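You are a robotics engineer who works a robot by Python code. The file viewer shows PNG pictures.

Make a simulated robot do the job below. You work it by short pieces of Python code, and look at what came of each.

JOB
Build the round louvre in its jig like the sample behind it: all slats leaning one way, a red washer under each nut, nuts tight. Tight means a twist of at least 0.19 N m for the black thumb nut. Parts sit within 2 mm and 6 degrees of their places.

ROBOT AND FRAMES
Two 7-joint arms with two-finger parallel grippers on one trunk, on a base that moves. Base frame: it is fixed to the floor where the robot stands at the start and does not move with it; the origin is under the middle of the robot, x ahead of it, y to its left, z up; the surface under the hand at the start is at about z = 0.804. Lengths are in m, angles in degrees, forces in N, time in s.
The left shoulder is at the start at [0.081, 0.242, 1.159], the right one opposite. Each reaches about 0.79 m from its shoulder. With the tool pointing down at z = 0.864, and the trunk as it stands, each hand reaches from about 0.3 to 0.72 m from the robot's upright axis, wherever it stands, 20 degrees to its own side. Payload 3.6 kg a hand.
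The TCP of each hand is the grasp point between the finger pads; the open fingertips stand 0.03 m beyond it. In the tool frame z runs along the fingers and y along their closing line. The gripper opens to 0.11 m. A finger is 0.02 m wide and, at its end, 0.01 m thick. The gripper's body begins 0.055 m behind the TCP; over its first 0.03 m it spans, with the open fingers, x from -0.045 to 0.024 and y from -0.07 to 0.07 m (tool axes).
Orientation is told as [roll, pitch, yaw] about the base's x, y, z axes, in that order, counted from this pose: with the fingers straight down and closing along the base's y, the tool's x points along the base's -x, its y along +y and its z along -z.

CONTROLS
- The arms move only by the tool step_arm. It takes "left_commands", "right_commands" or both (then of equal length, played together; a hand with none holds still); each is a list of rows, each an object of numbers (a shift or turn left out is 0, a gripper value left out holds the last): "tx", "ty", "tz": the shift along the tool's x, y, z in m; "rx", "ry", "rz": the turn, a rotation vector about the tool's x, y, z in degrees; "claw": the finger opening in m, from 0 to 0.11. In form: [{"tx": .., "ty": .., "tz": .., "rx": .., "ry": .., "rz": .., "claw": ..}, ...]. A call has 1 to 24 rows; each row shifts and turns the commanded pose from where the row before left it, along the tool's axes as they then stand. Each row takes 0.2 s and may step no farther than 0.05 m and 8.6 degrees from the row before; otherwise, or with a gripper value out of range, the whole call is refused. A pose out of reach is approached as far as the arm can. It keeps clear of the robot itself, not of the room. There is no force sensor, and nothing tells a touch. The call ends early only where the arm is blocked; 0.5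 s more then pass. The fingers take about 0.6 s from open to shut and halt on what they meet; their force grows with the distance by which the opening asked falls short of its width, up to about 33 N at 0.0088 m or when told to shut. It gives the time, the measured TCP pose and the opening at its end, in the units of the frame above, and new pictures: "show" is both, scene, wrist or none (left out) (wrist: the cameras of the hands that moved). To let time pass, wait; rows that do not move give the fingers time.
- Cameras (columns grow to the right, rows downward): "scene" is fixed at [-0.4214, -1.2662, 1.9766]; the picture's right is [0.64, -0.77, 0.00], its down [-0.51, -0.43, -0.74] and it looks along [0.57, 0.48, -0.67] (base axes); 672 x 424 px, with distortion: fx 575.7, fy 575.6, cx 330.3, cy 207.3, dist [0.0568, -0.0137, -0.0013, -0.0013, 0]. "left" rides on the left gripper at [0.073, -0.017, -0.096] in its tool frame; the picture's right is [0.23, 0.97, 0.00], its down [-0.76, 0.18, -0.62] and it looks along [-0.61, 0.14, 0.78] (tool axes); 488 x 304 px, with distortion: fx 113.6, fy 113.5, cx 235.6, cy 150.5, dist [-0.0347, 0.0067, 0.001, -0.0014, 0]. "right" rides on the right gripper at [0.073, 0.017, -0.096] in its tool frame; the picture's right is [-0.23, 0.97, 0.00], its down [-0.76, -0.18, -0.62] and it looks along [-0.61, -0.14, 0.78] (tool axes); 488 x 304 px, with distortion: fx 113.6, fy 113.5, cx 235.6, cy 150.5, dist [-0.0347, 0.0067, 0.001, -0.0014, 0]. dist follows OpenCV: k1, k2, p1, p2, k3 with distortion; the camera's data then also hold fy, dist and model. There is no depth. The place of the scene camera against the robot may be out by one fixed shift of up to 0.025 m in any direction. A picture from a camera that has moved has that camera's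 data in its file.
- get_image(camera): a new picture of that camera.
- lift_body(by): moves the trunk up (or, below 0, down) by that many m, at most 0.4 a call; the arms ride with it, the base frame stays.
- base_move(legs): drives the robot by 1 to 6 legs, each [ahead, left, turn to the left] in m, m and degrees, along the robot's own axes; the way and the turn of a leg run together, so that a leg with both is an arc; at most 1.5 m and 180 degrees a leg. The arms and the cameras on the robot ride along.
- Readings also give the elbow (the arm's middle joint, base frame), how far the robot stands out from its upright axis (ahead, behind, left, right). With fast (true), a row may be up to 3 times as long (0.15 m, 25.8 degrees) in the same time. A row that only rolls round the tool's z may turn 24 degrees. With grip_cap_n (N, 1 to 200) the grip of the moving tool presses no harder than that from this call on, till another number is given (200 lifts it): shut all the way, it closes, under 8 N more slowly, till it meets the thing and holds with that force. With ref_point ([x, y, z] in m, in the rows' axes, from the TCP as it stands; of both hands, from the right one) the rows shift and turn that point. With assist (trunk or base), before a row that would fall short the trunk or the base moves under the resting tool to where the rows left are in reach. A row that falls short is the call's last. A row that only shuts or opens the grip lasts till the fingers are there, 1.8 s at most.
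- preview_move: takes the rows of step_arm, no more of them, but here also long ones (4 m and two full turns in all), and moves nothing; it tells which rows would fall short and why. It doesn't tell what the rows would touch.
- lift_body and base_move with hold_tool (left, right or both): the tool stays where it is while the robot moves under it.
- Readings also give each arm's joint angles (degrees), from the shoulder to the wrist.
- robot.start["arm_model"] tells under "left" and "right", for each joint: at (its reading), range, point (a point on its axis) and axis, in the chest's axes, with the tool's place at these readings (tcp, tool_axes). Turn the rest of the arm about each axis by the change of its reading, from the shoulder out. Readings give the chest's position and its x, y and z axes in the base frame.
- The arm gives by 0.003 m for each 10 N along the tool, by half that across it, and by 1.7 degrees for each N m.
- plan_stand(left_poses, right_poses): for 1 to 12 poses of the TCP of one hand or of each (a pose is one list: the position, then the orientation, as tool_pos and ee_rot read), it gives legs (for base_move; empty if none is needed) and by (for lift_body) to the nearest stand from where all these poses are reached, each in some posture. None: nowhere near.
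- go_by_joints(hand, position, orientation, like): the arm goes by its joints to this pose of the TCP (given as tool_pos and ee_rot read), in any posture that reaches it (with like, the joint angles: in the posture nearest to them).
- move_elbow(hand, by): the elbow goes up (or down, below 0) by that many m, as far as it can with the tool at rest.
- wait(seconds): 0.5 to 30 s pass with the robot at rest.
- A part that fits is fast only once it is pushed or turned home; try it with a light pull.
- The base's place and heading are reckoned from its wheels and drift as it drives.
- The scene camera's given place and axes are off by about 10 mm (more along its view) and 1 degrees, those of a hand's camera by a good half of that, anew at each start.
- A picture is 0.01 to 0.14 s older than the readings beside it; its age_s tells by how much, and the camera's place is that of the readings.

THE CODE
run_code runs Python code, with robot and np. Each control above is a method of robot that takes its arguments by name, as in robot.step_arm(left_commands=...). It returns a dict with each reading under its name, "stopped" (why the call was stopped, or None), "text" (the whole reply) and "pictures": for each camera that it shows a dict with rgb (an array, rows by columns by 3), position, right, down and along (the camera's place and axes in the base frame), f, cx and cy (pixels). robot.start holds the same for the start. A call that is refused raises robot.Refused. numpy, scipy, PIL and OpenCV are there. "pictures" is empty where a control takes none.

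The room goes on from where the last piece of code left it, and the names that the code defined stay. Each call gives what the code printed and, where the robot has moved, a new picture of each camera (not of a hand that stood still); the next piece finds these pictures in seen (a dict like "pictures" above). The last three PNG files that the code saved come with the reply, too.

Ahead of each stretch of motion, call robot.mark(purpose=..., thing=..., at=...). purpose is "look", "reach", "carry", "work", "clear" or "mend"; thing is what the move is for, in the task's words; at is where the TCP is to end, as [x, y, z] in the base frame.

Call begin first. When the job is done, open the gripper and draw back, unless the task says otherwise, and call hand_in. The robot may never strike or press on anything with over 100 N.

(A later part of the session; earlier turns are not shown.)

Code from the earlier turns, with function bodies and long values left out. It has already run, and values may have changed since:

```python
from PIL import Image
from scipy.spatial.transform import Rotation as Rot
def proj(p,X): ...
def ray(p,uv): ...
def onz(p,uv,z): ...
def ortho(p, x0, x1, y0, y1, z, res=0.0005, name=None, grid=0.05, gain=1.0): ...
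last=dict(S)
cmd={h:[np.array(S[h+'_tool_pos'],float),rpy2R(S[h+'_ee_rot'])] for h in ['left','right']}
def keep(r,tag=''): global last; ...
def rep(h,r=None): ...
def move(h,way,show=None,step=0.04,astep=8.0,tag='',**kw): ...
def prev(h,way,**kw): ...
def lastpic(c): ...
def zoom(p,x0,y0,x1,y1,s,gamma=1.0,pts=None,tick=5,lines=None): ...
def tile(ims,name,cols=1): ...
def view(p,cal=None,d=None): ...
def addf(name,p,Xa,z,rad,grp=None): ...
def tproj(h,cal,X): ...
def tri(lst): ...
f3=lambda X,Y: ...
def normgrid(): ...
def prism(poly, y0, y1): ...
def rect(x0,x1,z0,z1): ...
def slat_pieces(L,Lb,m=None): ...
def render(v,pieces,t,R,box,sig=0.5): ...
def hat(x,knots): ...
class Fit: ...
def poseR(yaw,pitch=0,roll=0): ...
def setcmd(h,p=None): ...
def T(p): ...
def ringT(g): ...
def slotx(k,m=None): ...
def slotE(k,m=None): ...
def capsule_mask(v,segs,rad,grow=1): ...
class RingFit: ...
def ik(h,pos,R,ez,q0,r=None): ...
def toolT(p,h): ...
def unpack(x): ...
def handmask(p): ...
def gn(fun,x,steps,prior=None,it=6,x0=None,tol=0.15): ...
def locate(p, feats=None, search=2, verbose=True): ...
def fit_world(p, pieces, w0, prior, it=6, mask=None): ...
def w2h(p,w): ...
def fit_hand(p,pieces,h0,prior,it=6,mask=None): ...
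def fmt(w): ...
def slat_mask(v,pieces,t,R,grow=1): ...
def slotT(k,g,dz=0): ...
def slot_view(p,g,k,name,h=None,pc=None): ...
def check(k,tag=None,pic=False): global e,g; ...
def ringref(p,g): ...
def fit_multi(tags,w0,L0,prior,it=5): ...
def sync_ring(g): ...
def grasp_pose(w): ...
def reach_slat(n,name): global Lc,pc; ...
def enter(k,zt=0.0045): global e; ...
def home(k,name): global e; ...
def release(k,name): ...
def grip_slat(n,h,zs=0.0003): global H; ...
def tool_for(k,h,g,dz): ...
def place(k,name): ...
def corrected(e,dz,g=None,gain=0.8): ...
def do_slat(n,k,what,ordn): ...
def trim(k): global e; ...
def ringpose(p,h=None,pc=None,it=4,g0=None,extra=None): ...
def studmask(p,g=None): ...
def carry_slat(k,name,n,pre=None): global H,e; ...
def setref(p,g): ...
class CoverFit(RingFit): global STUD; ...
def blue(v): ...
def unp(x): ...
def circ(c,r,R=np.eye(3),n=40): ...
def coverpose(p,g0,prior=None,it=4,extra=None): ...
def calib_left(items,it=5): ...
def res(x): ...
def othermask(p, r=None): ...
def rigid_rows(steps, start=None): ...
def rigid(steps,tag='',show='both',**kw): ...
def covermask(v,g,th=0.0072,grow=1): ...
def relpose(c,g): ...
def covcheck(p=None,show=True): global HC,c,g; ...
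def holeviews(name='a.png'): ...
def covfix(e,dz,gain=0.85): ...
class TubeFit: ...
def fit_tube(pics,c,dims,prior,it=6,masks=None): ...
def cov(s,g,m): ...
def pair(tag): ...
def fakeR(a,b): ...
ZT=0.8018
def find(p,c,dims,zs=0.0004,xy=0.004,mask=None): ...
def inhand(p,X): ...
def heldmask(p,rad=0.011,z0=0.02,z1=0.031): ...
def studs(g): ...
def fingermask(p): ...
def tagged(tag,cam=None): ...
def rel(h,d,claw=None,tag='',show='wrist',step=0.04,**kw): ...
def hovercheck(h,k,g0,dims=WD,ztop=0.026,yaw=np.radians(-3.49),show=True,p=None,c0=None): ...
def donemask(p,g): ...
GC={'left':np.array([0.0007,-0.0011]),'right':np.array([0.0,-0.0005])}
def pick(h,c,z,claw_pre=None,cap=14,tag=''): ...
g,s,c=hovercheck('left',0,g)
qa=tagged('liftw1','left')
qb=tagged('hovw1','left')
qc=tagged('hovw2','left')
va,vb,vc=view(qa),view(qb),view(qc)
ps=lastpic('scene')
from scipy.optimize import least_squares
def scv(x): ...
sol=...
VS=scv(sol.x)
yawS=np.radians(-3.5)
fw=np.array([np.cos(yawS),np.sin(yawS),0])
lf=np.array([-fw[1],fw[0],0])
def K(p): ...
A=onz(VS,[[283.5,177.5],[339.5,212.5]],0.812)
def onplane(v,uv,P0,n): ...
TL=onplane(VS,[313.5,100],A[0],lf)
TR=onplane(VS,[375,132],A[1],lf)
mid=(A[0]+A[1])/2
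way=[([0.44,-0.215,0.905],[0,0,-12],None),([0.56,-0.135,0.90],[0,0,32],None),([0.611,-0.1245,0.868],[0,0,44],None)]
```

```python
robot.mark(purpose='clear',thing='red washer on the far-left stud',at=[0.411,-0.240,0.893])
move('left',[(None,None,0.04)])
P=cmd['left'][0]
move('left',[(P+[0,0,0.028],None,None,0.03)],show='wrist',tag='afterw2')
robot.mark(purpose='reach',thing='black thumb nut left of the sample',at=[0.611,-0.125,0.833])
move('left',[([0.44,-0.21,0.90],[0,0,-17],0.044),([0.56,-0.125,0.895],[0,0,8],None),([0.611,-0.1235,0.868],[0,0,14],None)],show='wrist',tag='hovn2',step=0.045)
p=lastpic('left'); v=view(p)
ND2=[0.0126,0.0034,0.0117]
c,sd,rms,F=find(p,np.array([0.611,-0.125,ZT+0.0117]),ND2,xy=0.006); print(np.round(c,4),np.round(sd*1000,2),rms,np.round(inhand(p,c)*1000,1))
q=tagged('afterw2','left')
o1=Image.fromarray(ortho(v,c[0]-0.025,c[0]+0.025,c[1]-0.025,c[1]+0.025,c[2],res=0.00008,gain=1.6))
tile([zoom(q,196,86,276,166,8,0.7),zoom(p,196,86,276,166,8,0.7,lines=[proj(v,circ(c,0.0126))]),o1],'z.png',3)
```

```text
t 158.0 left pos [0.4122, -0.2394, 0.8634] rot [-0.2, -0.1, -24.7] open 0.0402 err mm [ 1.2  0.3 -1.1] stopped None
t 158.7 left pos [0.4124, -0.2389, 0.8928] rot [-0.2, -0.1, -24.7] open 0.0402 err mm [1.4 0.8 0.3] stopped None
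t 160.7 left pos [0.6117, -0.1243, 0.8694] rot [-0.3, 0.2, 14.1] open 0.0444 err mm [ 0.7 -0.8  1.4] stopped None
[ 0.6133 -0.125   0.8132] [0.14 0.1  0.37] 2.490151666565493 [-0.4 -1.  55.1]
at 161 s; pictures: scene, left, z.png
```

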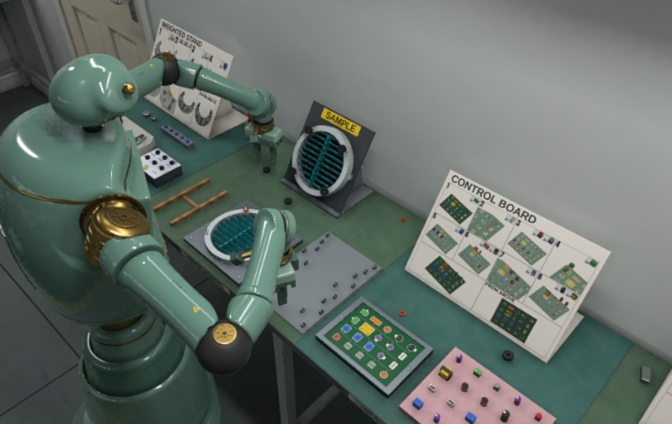

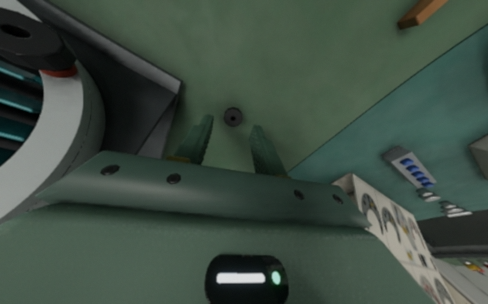

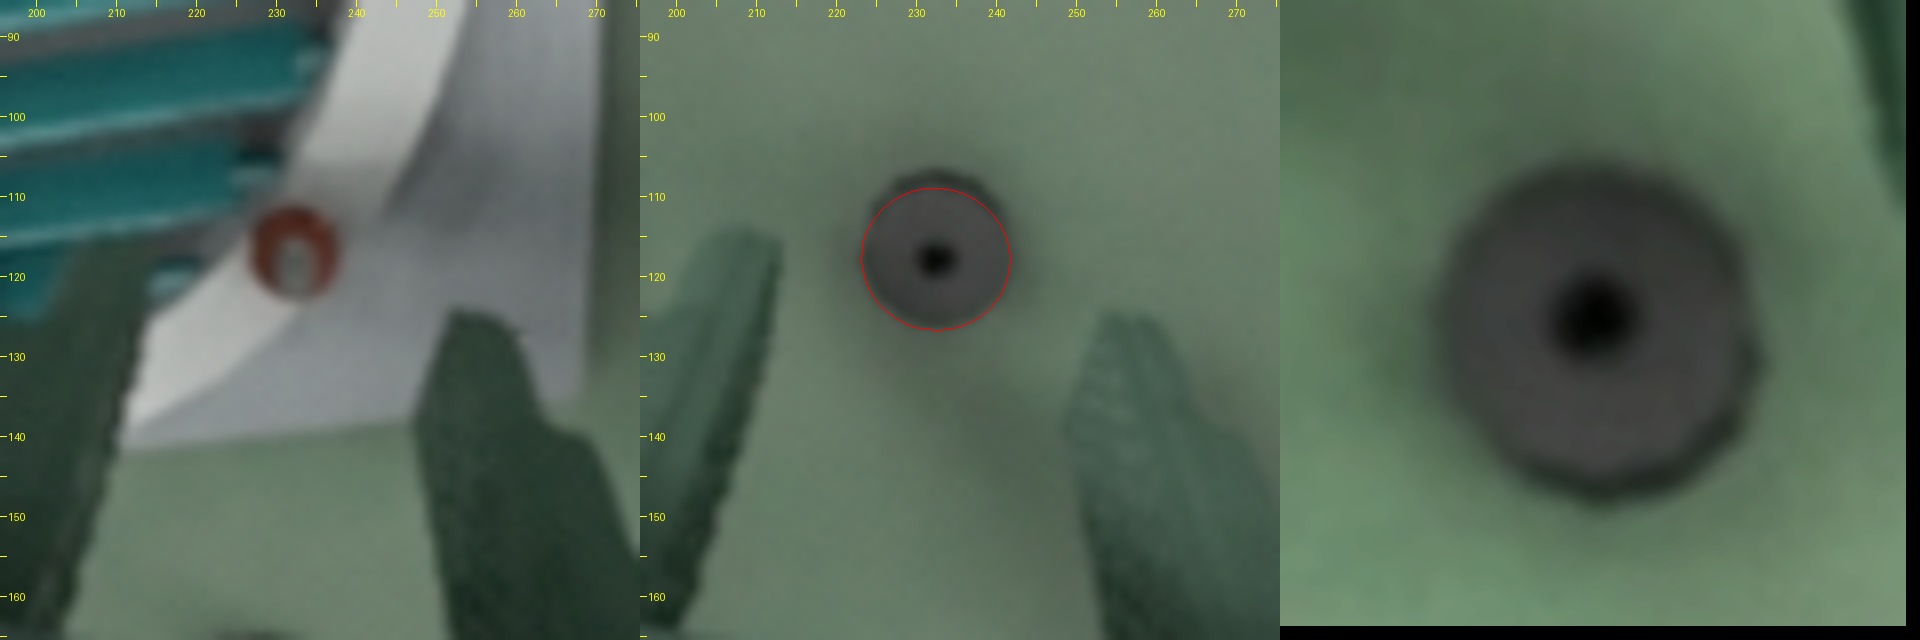

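```python
GC['left']=np.array([-0.0004,-0.0011])
pick('left',c,0.8335,0.04,cap=20,tag='gripn2')
p=lastpic('left'); v=view(p); t,R=v['T']
c2,sd2,rms2,F2=find(p,t+R@[0,0,0.02],ND2,zs=0.0005,xy=0.002); print(np.round(inhand(p,c2)*1000,2),np.round(sd2*1000,2),rms2)
tile([zoom(p,206,96,266,156,10,0.6,lines=[proj(v,circ(c2,0.0126))])],'z.png')
print(last['left_joint angles'])
way=[(cmd['left'][0]+[0,0,0.025],None,None),([0.57,-0.135,0.89],[0,0,16],None),([0.435,-0.225,0.90],[0,0,23],None),([0.4105,-0.2395,0.886],[0,0,24],None,0.015)]
prev('left',way+[(None,[0,0,-60],None),(None,[0,0,-150],None),(None,[0,0,-240],None),(None,[0,0,-300],None)])
```

```text
t 161.4 left pos [0.6096, -0.1221, 0.8337] rot [-0.1, 0.1, 14.2] open 0.0404 err mm [-1.4  1.5  0.2] stopped None
t 162.5 left pos [0.6101, -0.1229, 0.8353] rot [-0.1, 0.2, 14.2] open 0.0243 err mm [-0.9  0.7  1.8] stopped None
[-3.4  -1.08 21.86] [0.19 0.12 0.37] 2.243676880668291
[85.1, 50.3, -101.2, 81.4, 107.7, -80.1, 97.7]
every row is in reach
at 163 s; pictures: scene, left, z.png
```

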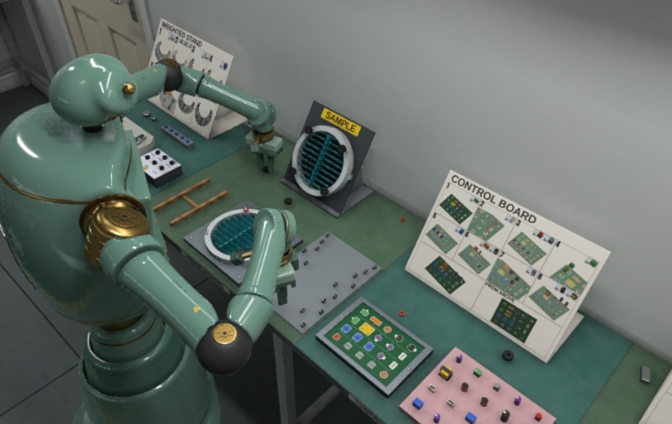

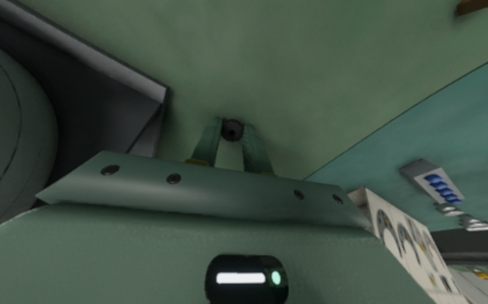

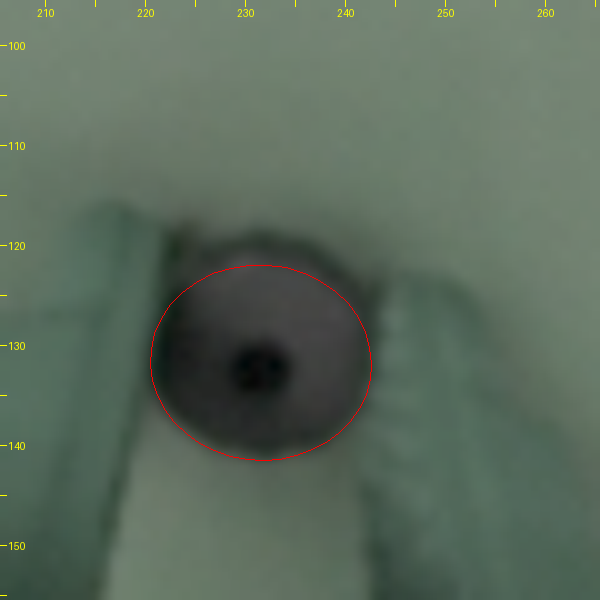

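```python
robot.mark(purpose='carry',thing='black thumb nut to the far-left stud',at=[0.406,-0.240,0.884])
way=[(cmd['left'][0]+[0,0,0.025],None,None),([0.57,-0.135,0.89],[0,0,16],None),([0.43,-0.226,0.902],[0,0,23],None),([0.406,-0.2402,0.8885],[0,0,24],None,0.015)]
move('left',way,show='wrist',tag='hovn2s',step=0.045)
print(last['left_joint angles'],last["left joints allow a turn about the tool's z of"])
g,s,c=hovercheck('left',0,g,dims=ND2,ztop=0.0219,c0=[-0.0034,-0.0011,0.0219])
```

```text
t 165.1 left pos [0.4054, -0.2394, 0.8895] rot [-0.4, -0.1, 24.3] open 0.0243 err mm [-0.6  0.8  1. ] stopped None
[94.6, 38.2, -108.5, 118.6, 102.4, -86.8, 160.2] [340.0, -10.0]
cover [ 337.17 -304.91  834.51][-3.49 -0.74  0.16] rms 3.8 stud [ 0.4105 -0.24    0.8356]
part [ 0.4092 -0.2396  0.8672] in hand [-3.3  -1.17 21.94] rms 3.7
stud - part mm [ 1.35 -0.35] bottom over cover mm 19.9
at 165 s; pictures: scene, left, z.png
```

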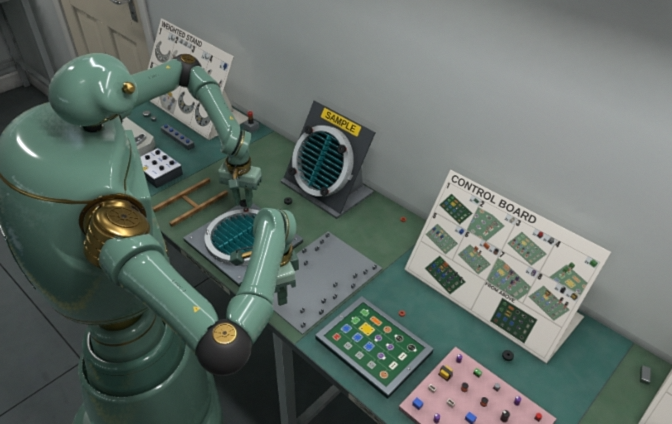

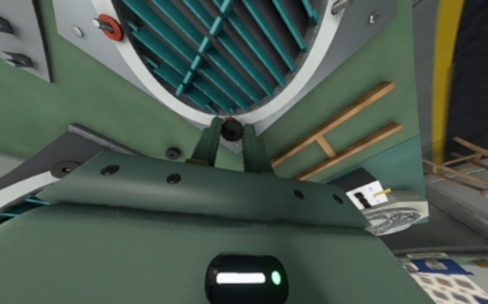

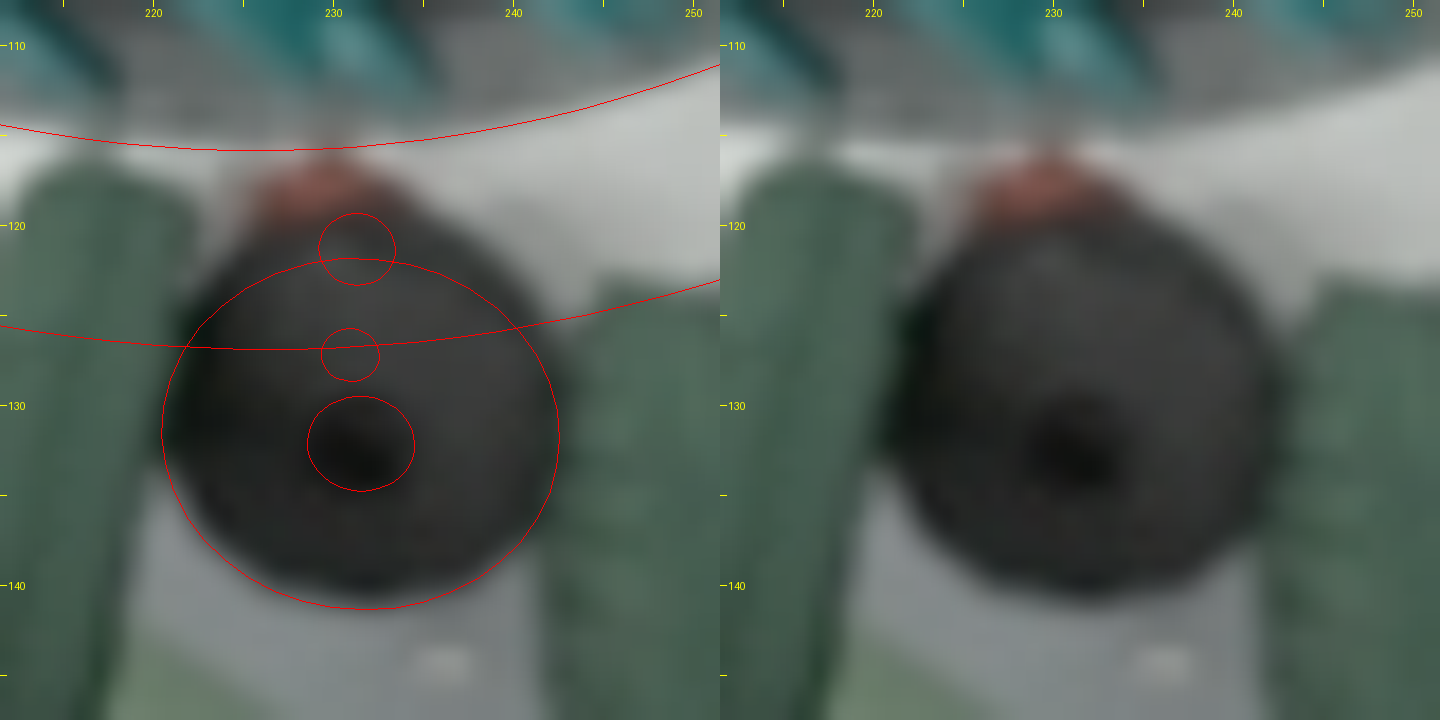

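```python
p=lastpic('left'); v=view(p)
DONE={0,1}
g1=np.array([0.3368,-0.3049,0.8330,np.radians(-3.49),0,0])
hm=heldmask(p,rad=0.016,z0=0.02,z1=0.035)
for pr in ([.002,.002,.0007,.002,.002,.002],[.002,.002,.002,.002,.006,.006]):
    gg,sd,rms,f=coverpose(p,g1,prior=pr,extra=hm|studmask(p,np.r_[g1[:2],g1[2]-0.007,g1[3:]])|donemask(p,g1))
    print(fmt(gg),np.round(sd*1000,2),rms,np.round(studs(gg)[0],4))
    if pr[2]<0.001: gA=gg
SS_=studs(gA)
def studlines(v,s,wash=True):
    Ls=[proj(v,circ(s+[0,0,0.004*wash],0.0029)),proj(v,circ(s+[0,0,0.0175],0.002))]
    if wash: Ls+=[proj(v,circ(s+[0,0,0.004],0.008)),proj(v,circ(s,0.008))]
    return Ls
ringl=[proj(v,circ(gA[:3],0.09,ringT(gA)[1],300)),proj(v,circ(gA[:3],0.106,ringT(gA)[1],300))]
tile([zoom(p,208,102,258,146,14,0.7,lines=studlines(v,SS_[0])+ringl),zoom(p,84,6,134,50,14,0.7,lines=studlines(v,SS_[1])+ringl),zoom(p,318,0,368,44,14,0.7,lines=studlines(v,SS_[2],False)+ringl),zoom(p,208,102,258,146,14,0.7),zoom(p,84,6,134,50,14,0.7),zoom(p,318,0,368,44,14,0.7)],'z.png',3)
```

```text
[ 337.52 -304.85  834.54][-3.5  -0.31  0.01] [0.08 0.07 0.04 2.   1.54 1.42] 3.855989168134077 [ 0.4109 -0.2399  0.8349]
[ 337.14 -304.96  834.47][-3.49 -0.81  0.26] [0.11 0.09 0.04 2.   2.31 2.04] 3.847317196063324 [ 0.4105 -0.24    0.8358]
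at 165 s; pictures: none, as the robot has not moved
```

```python
import os; print(os.getcwd(), os.path.getmtime('z.png'))
Image.open('z.png').save('z2.png')
```

```text
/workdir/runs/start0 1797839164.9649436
at 165 s; pictures: none, as the robot has not moved
```

View /workdir/runs/start0/z2.png

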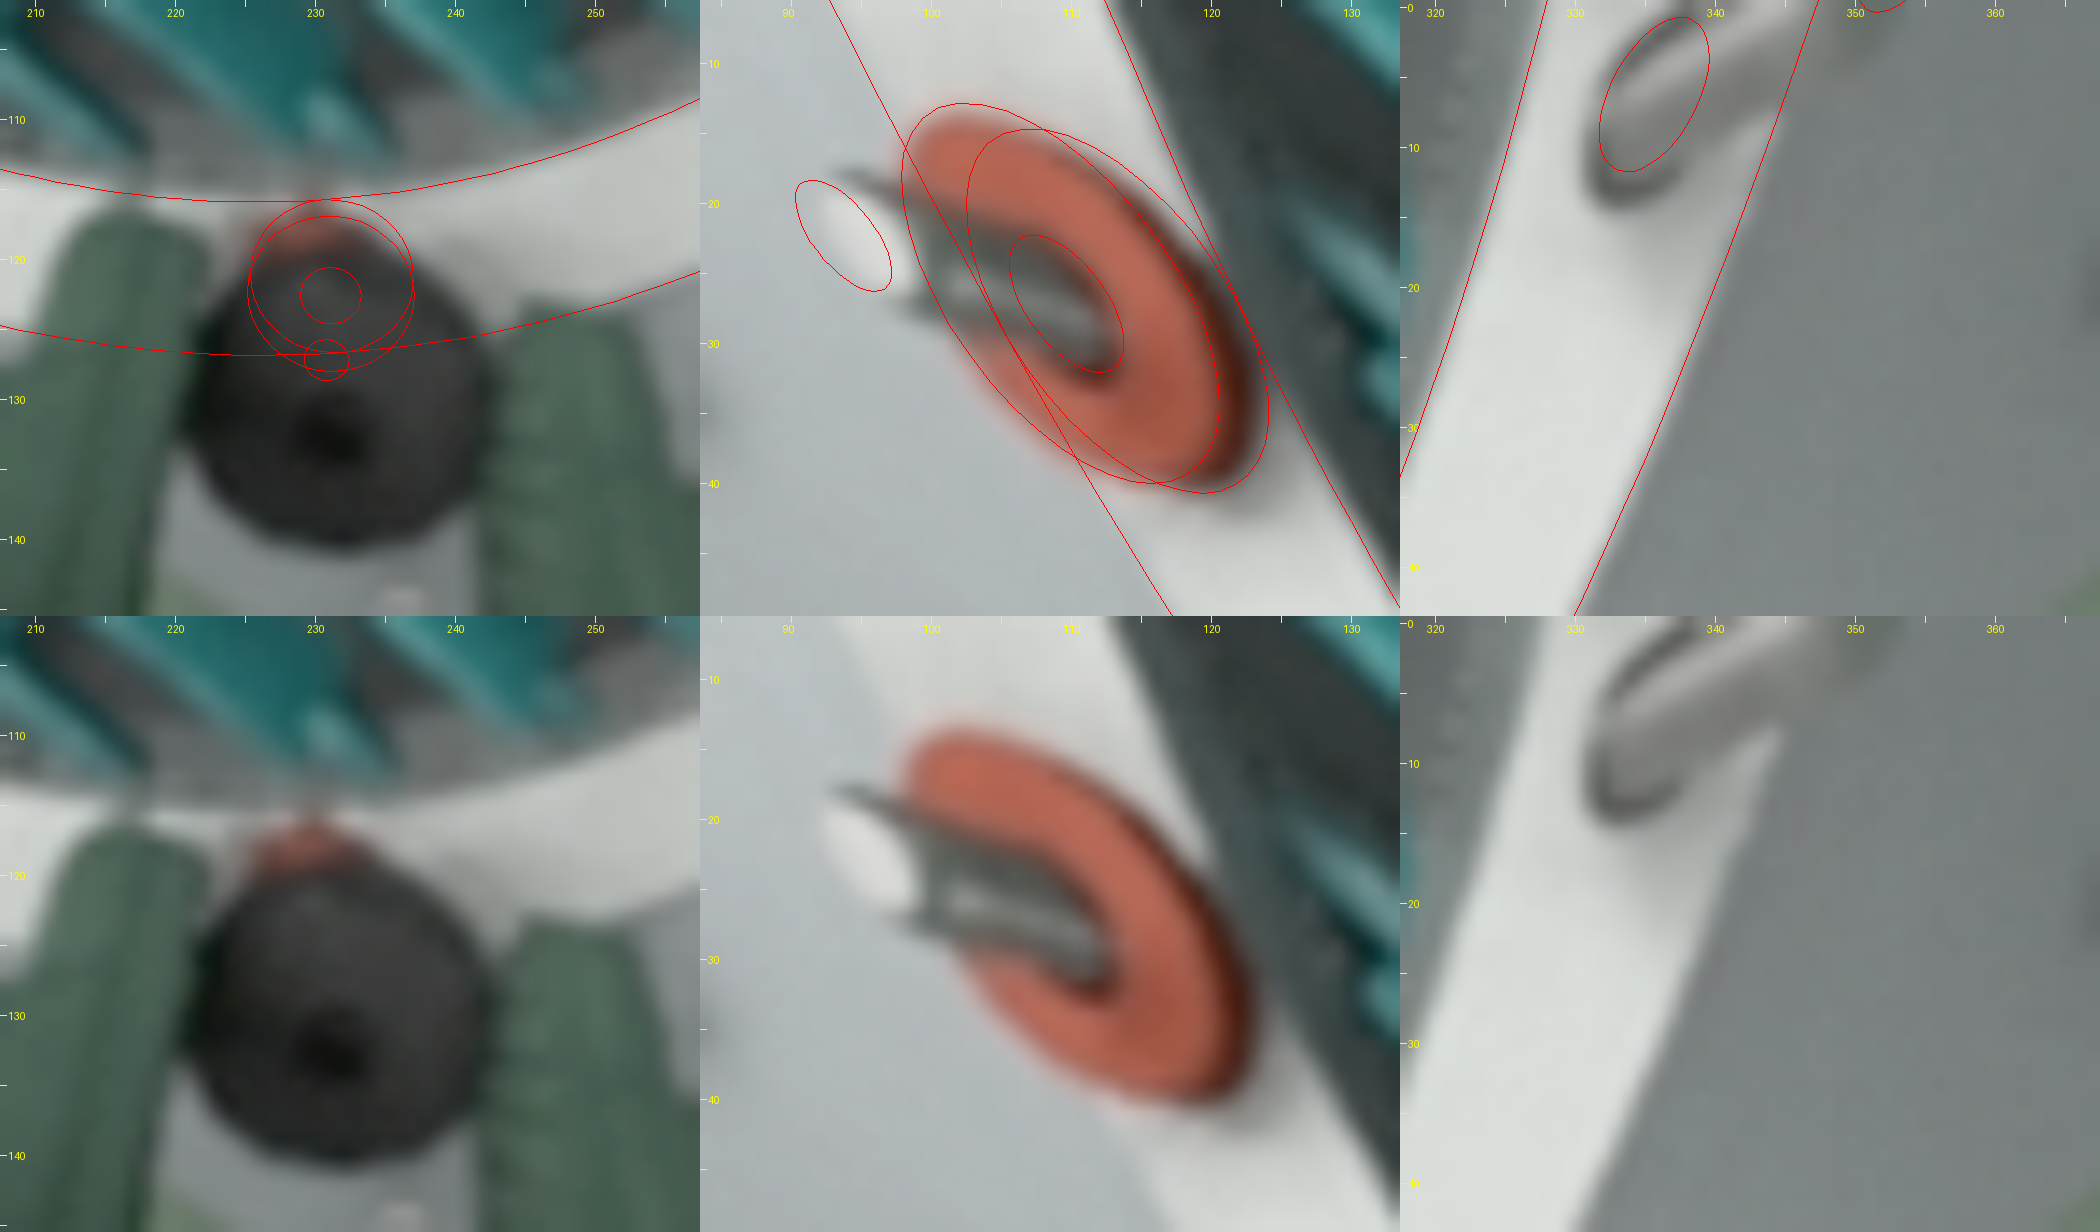

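```python
rel('left',[0.0021,-0.0008,-0.0028],tag='hovn2b')
def nutcheck(h,k,g0,c0,yaw=-3.7,wash=True):
    p=lastpic(h); v=view(p); t,R=v['T']; g=g0.copy(); g[3]=np.radians(yaw); g[4:]=0
    hm=heldmask(p,rad=0.017,z0=c0[2]-0.002,z1=c0[2]+0.013)
    g1=g.copy()
    for i in range(2):
        g,sd,rms,f=coverpose(p,g1,prior=[.002,.002,.002,.001,.0015,.0015],extra=hm|studmask(p,np.r_[g[:2],g[2]-0.007,g[3:]])|donemask(p,g)); g1[:3]=g[:3]
    Sx=studs(g)
    c,sdc,rmsc,F=find(p,t+R@c0,ND2,zs=0.0004,xy=0.002,mask=handmask(p))
    print('cover',fmt(g),'rms %.1f'%rms,'stud',np.round(Sx[k],4)); print('nut',np.round(c,4),'in hand',np.round(inhand(p,c)*1000,2),'rms %.1f'%rmsc)
    print('stud - nut mm',np.round((Sx[k]-c)[:2]*1000,2),'top over cover mm %.1f'%((c[2]-Sx[k][2])*1000),'stud in hand',np.round(inhand(p,Sx[k])*1000,2))
    Ls=studlines(v,Sx[k],wash)+[proj(v,circ(c,ND2[0])),proj(v,circ(c,ND2[1])),proj(v,circ(g[:3],0.09,ringT(g)[1],200)),proj(v,circ(g[:3],0.106,ringT(g)[1],200))]
    u0,v0=np.round(proj(v,c)).astype(int)
    tile([zoom(p,u0-24,v0-26,u0+24,v0+20,16,0.6,lines=Ls),zoom(p,u0-24,v0-26,u0+24,v0+20,16,0.6)],'z.png',2)
    return g,Sx[k],c
g,s,c=nutcheck('left',0,gA,np.array([-0.0033,-0.0011,0.0215]))
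```

```text
t 165.6 left pos [0.4084, -0.2411, 0.8856] rot [-0.4, -0.1, 24.3] open 0.0243 err mm [ 0.3 -0.1 -0.1] stopped None
cover [ 338.37 -304.5   833.61][-3.7  -0.15  0.01] rms 3.6 stud [ 0.412  -0.2398  0.8338]
nut [ 0.4116 -0.241   0.8646] in hand [-2.69 -1.47 21.2 ] rms 3.6
stud - nut mm [0.41 1.18] top over cover mm 30.8 stud in hand [-3.54 -0.34 52.01]
at 166 s; pictures: scene, z.png
```

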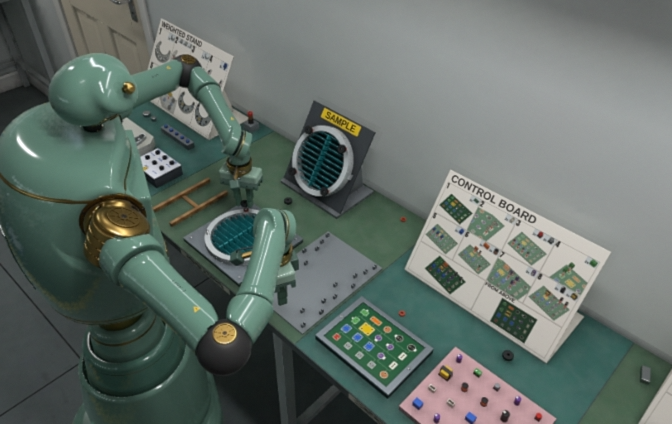

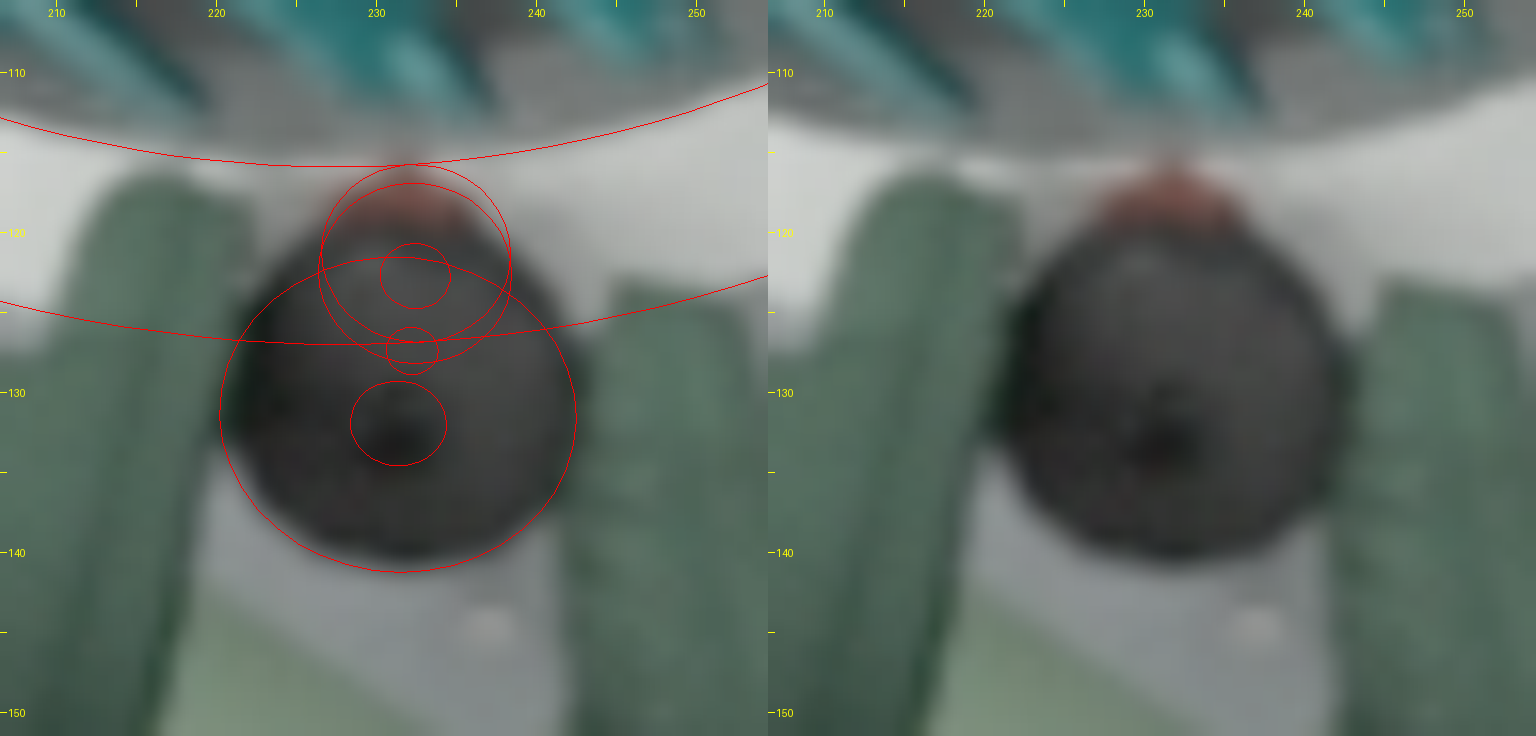

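```python
rel('left',[0.0002,0.0005,-0.006],tag='seatn2',step=0.003)
g,s,c=nutcheck('left',0,g,np.array([-0.003,-0.0011,0.0213]))
```

```text
t 166.3 left pos [0.409, -0.2396, 0.8816] rot [-0.4, -0.2, 24.3] open 0.0243 err mm [0.7 0.9 1.9] stopped None
cover [ 338.24 -303.73  833.36][-3.7  -0.17  0.03] rms 3.6 stud [ 0.4119 -0.239   0.8336]
nut [ 0.4123 -0.2398  0.8599] in hand [-2.97 -0.81 21.49] rms 3.4
stud - nut mm [-0.45  0.74] top over cover mm 26.3 stud in hand [-2.82  0.23 47.81]
at 166 s; pictures: scene, left, z.png
```

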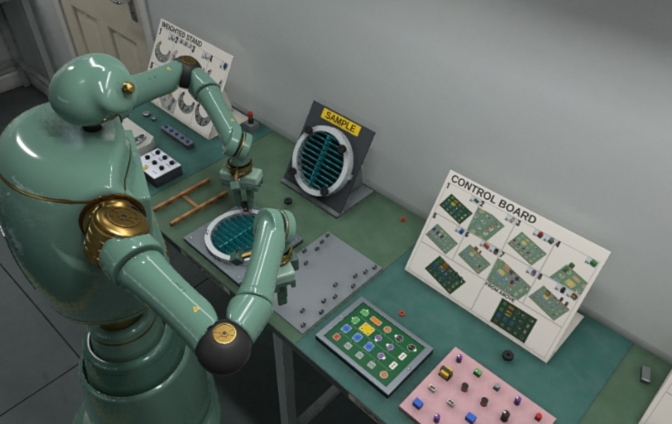

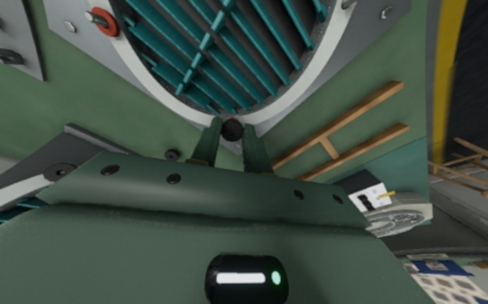

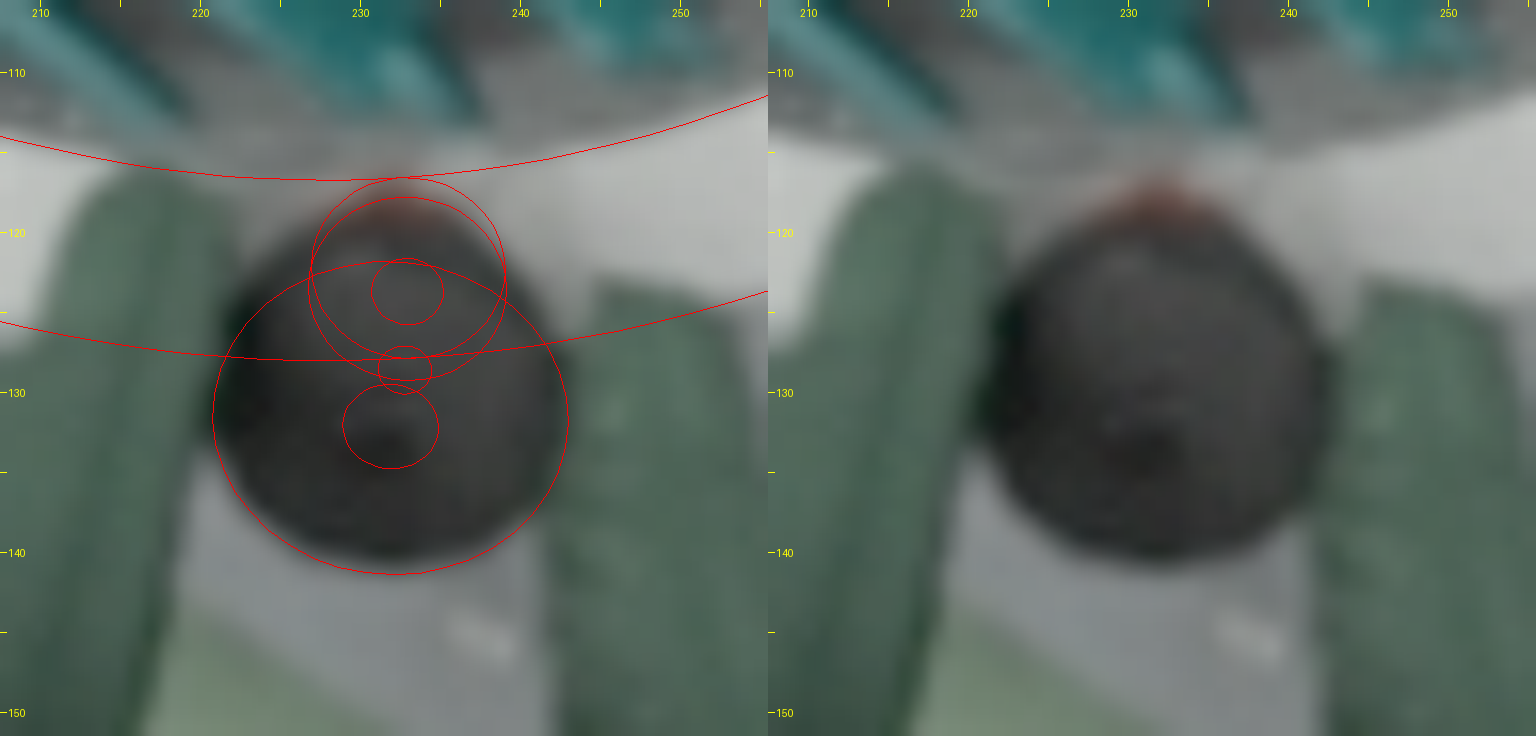

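```python
def roll(h,deg,ref=None,per=24,feed=0.0,show=None,tag='',pre=None,post=None,**kw):
    # roll about the tool's z (ref: point in tool axes to turn about); tracks cmd
    n=int(np.ceil(abs(deg)/per-1e-9)); rows=[dict(rz=deg/n) if not feed else dict(rz=deg/n,tz=feed/n) for i in range(n)]
    rows=(pre or [])+rows+(post or [])
    p,R=cmd[h]; p=p.copy(); R=R.copy(); rp=np.zeros(3) if ref is None else np.array(ref,float)
    for i in range(0,len(rows),24):
        a={h+'_commands':rows[i:i+24]}; a.update(kw)
        if ref is not None: a['ref_point']=[float(x) for x in rp]
        if show and i+24>=len(rows): a['show']=show
        r=robot.step_arm(**a); keep(r,tag)
        for w in rows[i:i+24]:
            q=p+R@rp+R@np.array([w.get('tx',0),w.get('ty',0),w.get('tz',0)]); R=R@Rot.from_rotvec(np.radians([w.get('rx',0),w.get('ry',0),w.get('rz',0)])).as_matrix(); p=q-R@rp
        if r['stopped']: print(r['text']); break
    cmd[h]=[p,R]; rep(h,r); print('   j7',r[h+'_joint angles'][-1])
    return r
robot.mark(purpose='work',thing='screw the black thumb nut onto the far-left stud',at=[0.411,-0.240,0.872])
try:
    roll('left',180,ref=[-0.0025,0,0],per=15,show='wrist',tag='n2s1a')
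except robot.Refused as e:
    print('refused',e)
    roll('left',180,ref=[-0.0025,0,0],per=8.58,show='wrist',tag='n2s1a')
g,s,c=nutcheck('left',0,g,np.array([-0.003,-0.0011,0.0213]))
```

```text
t 169.1 left pos [0.4136, -0.2402, 0.8804] rot [0.6, 0.1, -155.7] open 0.024 err mm [ 0.7 -1.7  0.7] stopped None
   j7 -20.0
cover [ 337.48 -302.62  833.5 ][-3.7  -0.01 -0.05] rms 4.2 stud [ 0.4111 -0.2379  0.8335]
nut [ 0.4113 -0.2393  0.8583] in hand [-2.26 -1.32 21.39] rms 4.2
stud - nut mm [-0.14  1.33] top over cover mm 24.8 stud in hand [-1.89 -2.87 46.18]
at 169 s; pictures: scene, left, z.png
```

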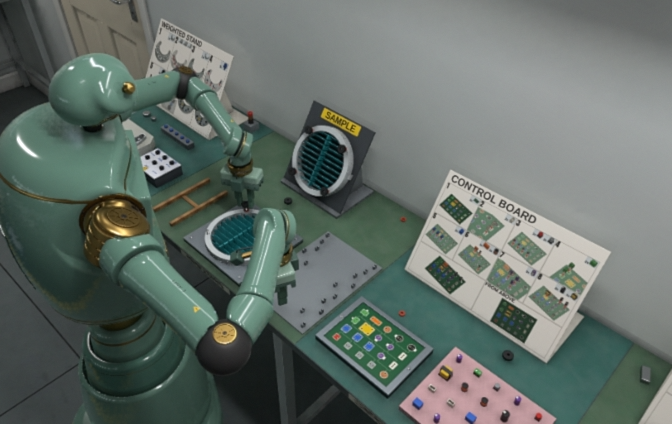

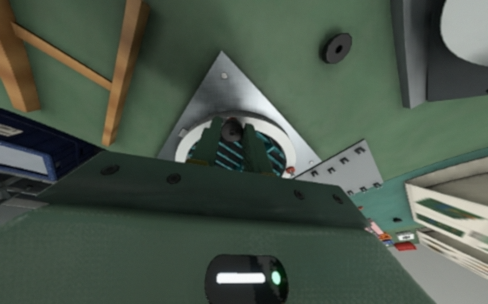

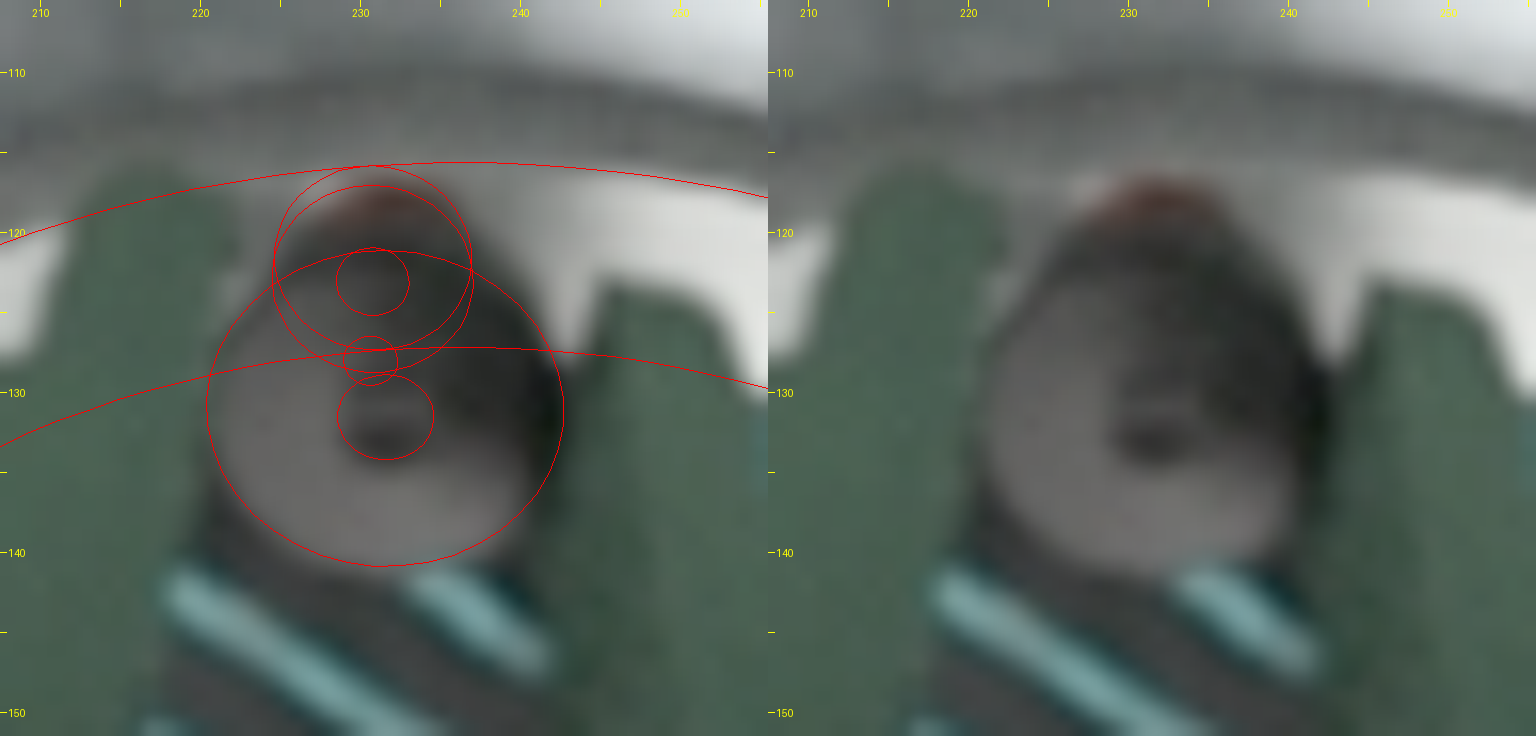

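```python
roll('left',150,ref=[-0.0025,0,0],per=19,pre=[dict(tz=0.0015)],show='wrist',tag='n2s1b')
g,s,c=nutcheck('left',0,g,np.array([-0.003,-0.0011,0.0213]))
```

```text
t 171.4 left pos [0.4102, -0.2404, 0.8783] rot [0.0, 0.2, 54.2] open 0.024 err mm [1.1 1.1 0.1] stopped None
   j7 -168.2
cover [ 338.81 -303.97  833.59][-3.7  0.3 -0.1] rms 3.4 stud [ 0.4124 -0.2393  0.8331]
nut [ 0.4135 -0.2393  0.8566] in hand [-2.98 -1.54 21.17] rms 3.2
stud - nut mm [-1.08  0.04] top over cover mm 23.5 stud in hand [-2.49 -0.62 44.66]
at 171 s; pictures: scene, left, z.png
```

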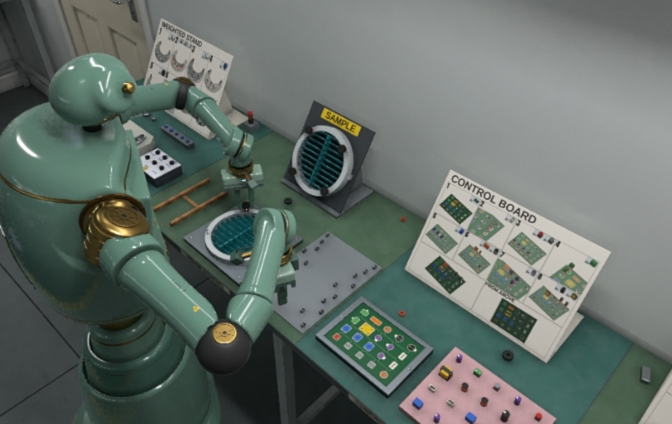

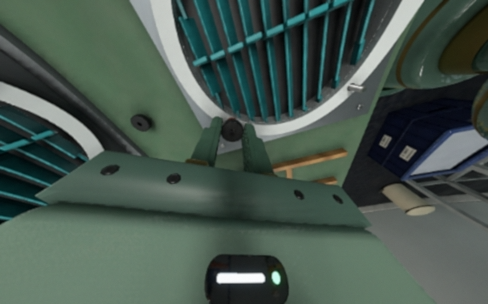

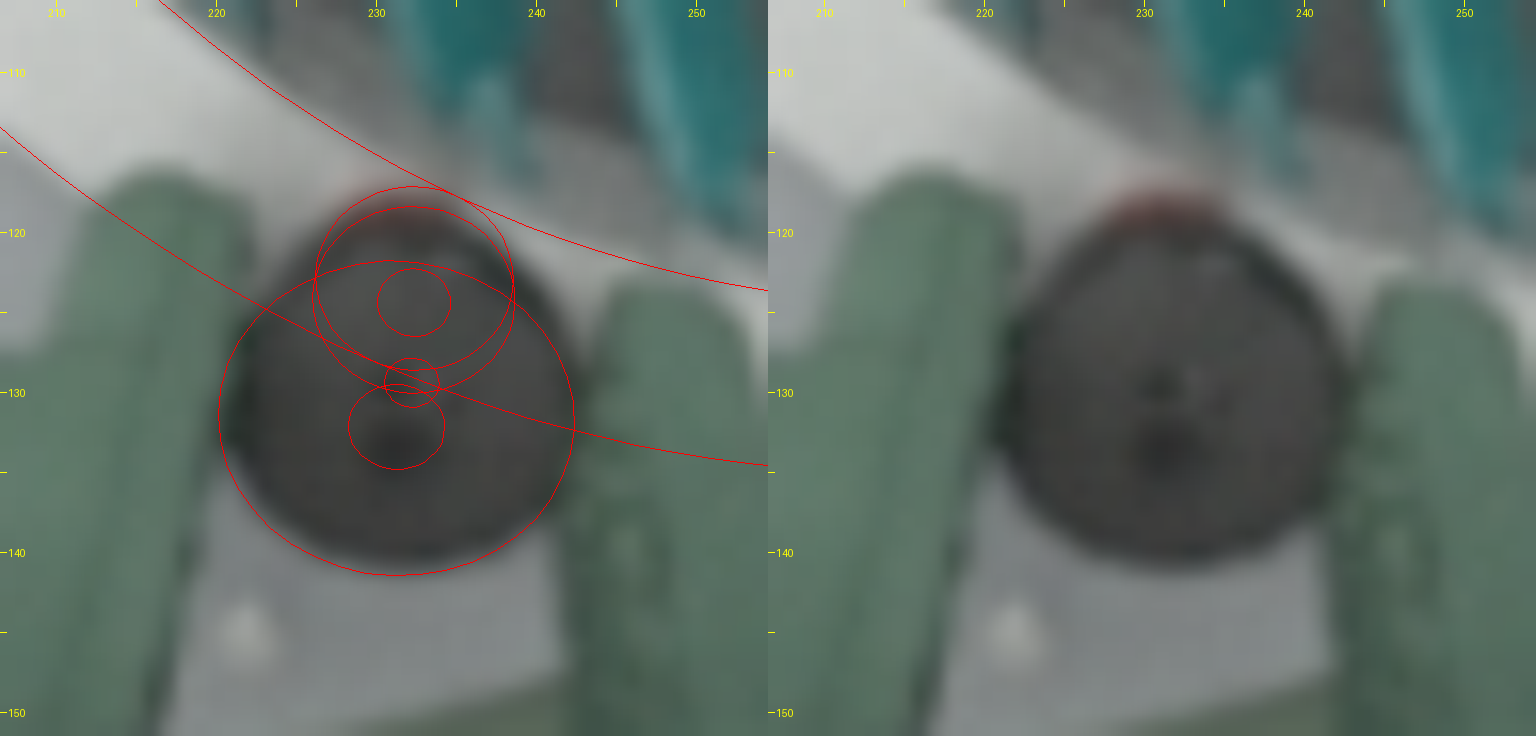

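```python
roll('left',-330,per=24,pre=[dict(claw=0.034),dict(tx=-0.0025,claw=0.034)],show='wrist',tag='n2b1')
g,s,c=nutcheck('left',0,g,np.array([-0.0005,-0.0011,0.0213]))
try:
    print(robot.preview_move(left_commands=[dict(rz=22,tz=0.0002)])['text'])
except robot.Refused as e: print(e)
```

```text
t 175.3 left pos [0.4118, -0.2393, 0.8806] rot [-0.2, 0.0, 24.5] open 0.034 err mm [1.2 0.2 2.4] stopped None
   j7 158.4
cover [ 338.96 -304.67  834.09][-3.7  -0.12  0.05] rms 3.7 stud [ 0.4126 -0.24    0.8343]
nut [ 0.4123 -0.2403  0.8578] in hand [ 0.49 -1.12 21.41] rms 4.2
stud - nut mm [0.31 0.34] top over cover mm 23.5 stud in hand [ 0.06 -0.8  44.95]
every row is in reach
at 175 s; pictures: scene, left, z.png
```

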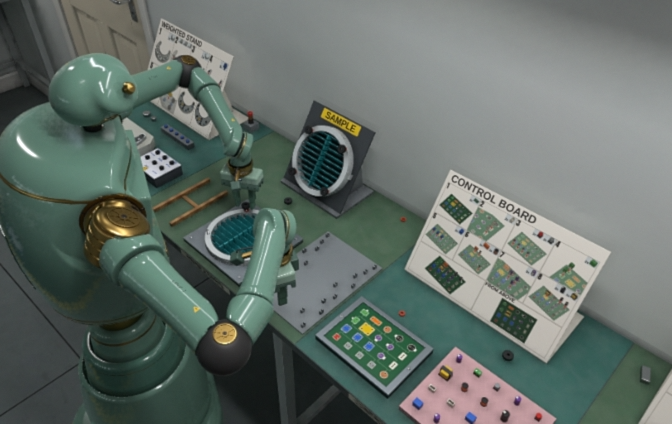

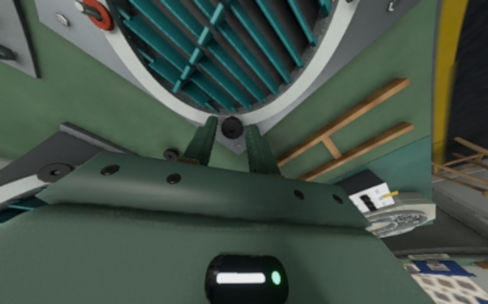

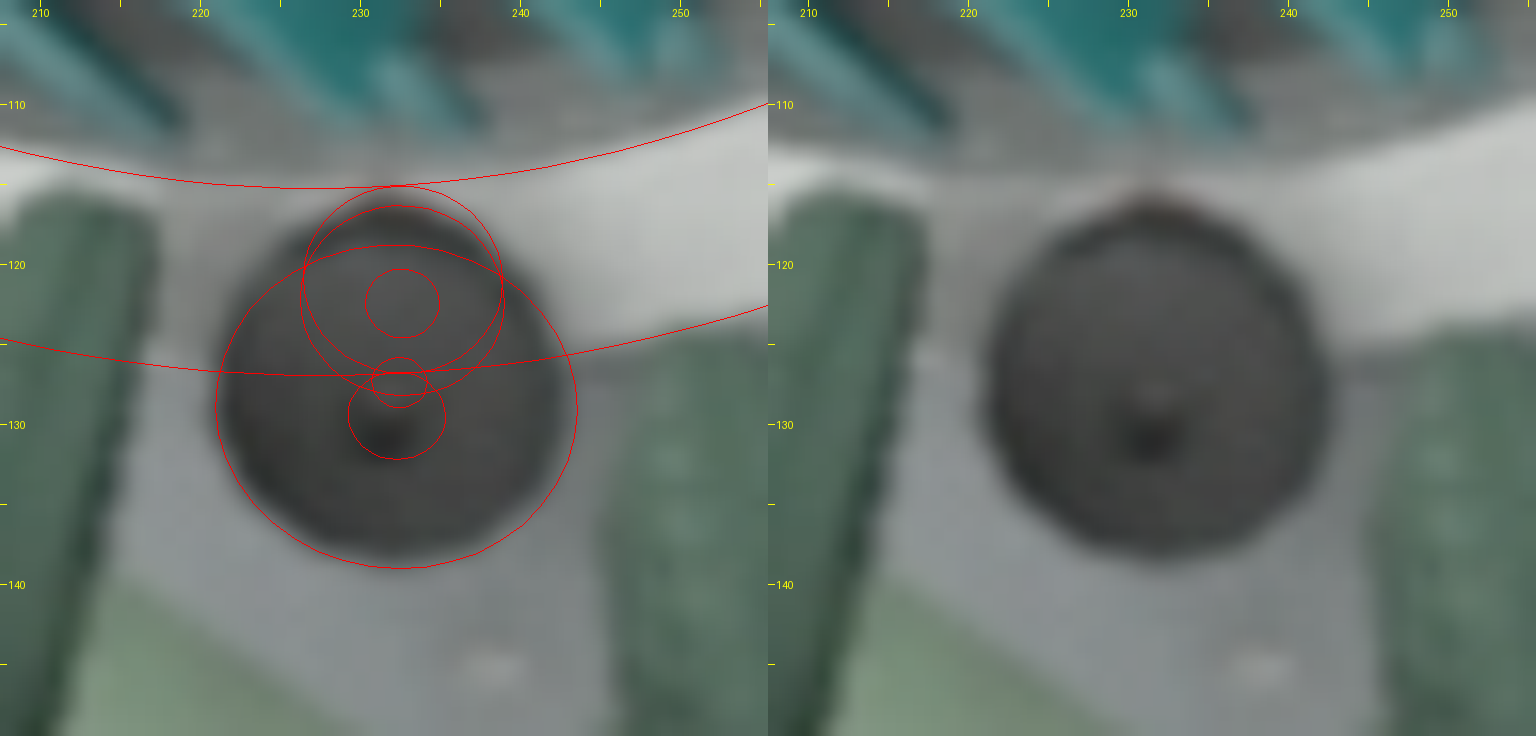

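```python
def stroke(h,deg=330,feed=0.00275,shift=(0,0),cap=20,tag='',push=0.0006):
    if abs(shift[0])+abs(shift[1])>0:
        pre=[dict(tx=float(shift[0]),ty=float(shift[1])),dict(claw=0.0)]
    else: pre=[dict(claw=0.0)]
    try:
        return roll(h,deg,per=22,feed=feed+push,pre=pre,show='wrist',tag=tag,grip_cap_n=cap)
    except robot.Refused as e:
        print('refused:',e)
        n=int(np.ceil(deg/24)); a=n//2
        rows=pre+[dict(tz=(feed+push)/2)]+[dict(rz=deg/n)]*a+[dict(tz=(feed+push)/2)]
        return roll(h,deg/n*(n-a),per=24,pre=rows,show='wrist',tag=tag,grip_cap_n=cap)
stroke('left',shift=(0.0006,0),tag='n2s2')
g,s,c=nutcheck('left',0,g,np.array([-0.0003,-0.0011,0.0213]))
```

```text
t 179.5 left pos [0.4105, -0.2402, 0.8774] rot [-0.1, 0.2, 54.1] open 0.0252 err mm [ 0.5 -0.5  2.6] stopped None
   j7 -168.7
cover [ 338.95 -304.63  832.57][-3.69  0.22 -0.06] rms 3.6 stud [ 0.4126 -0.2399  0.8322]
nut [ 0.4135 -0.2394  0.8532] in hand [-1.86 -1.53 22.94] rms 3.1
stud - nut mm [-0.92 -0.58] top over cover mm 21.0 stud in hand [-0.91 -1.11 43.95]
at 179 s; pictures: scene, left, z.png
```

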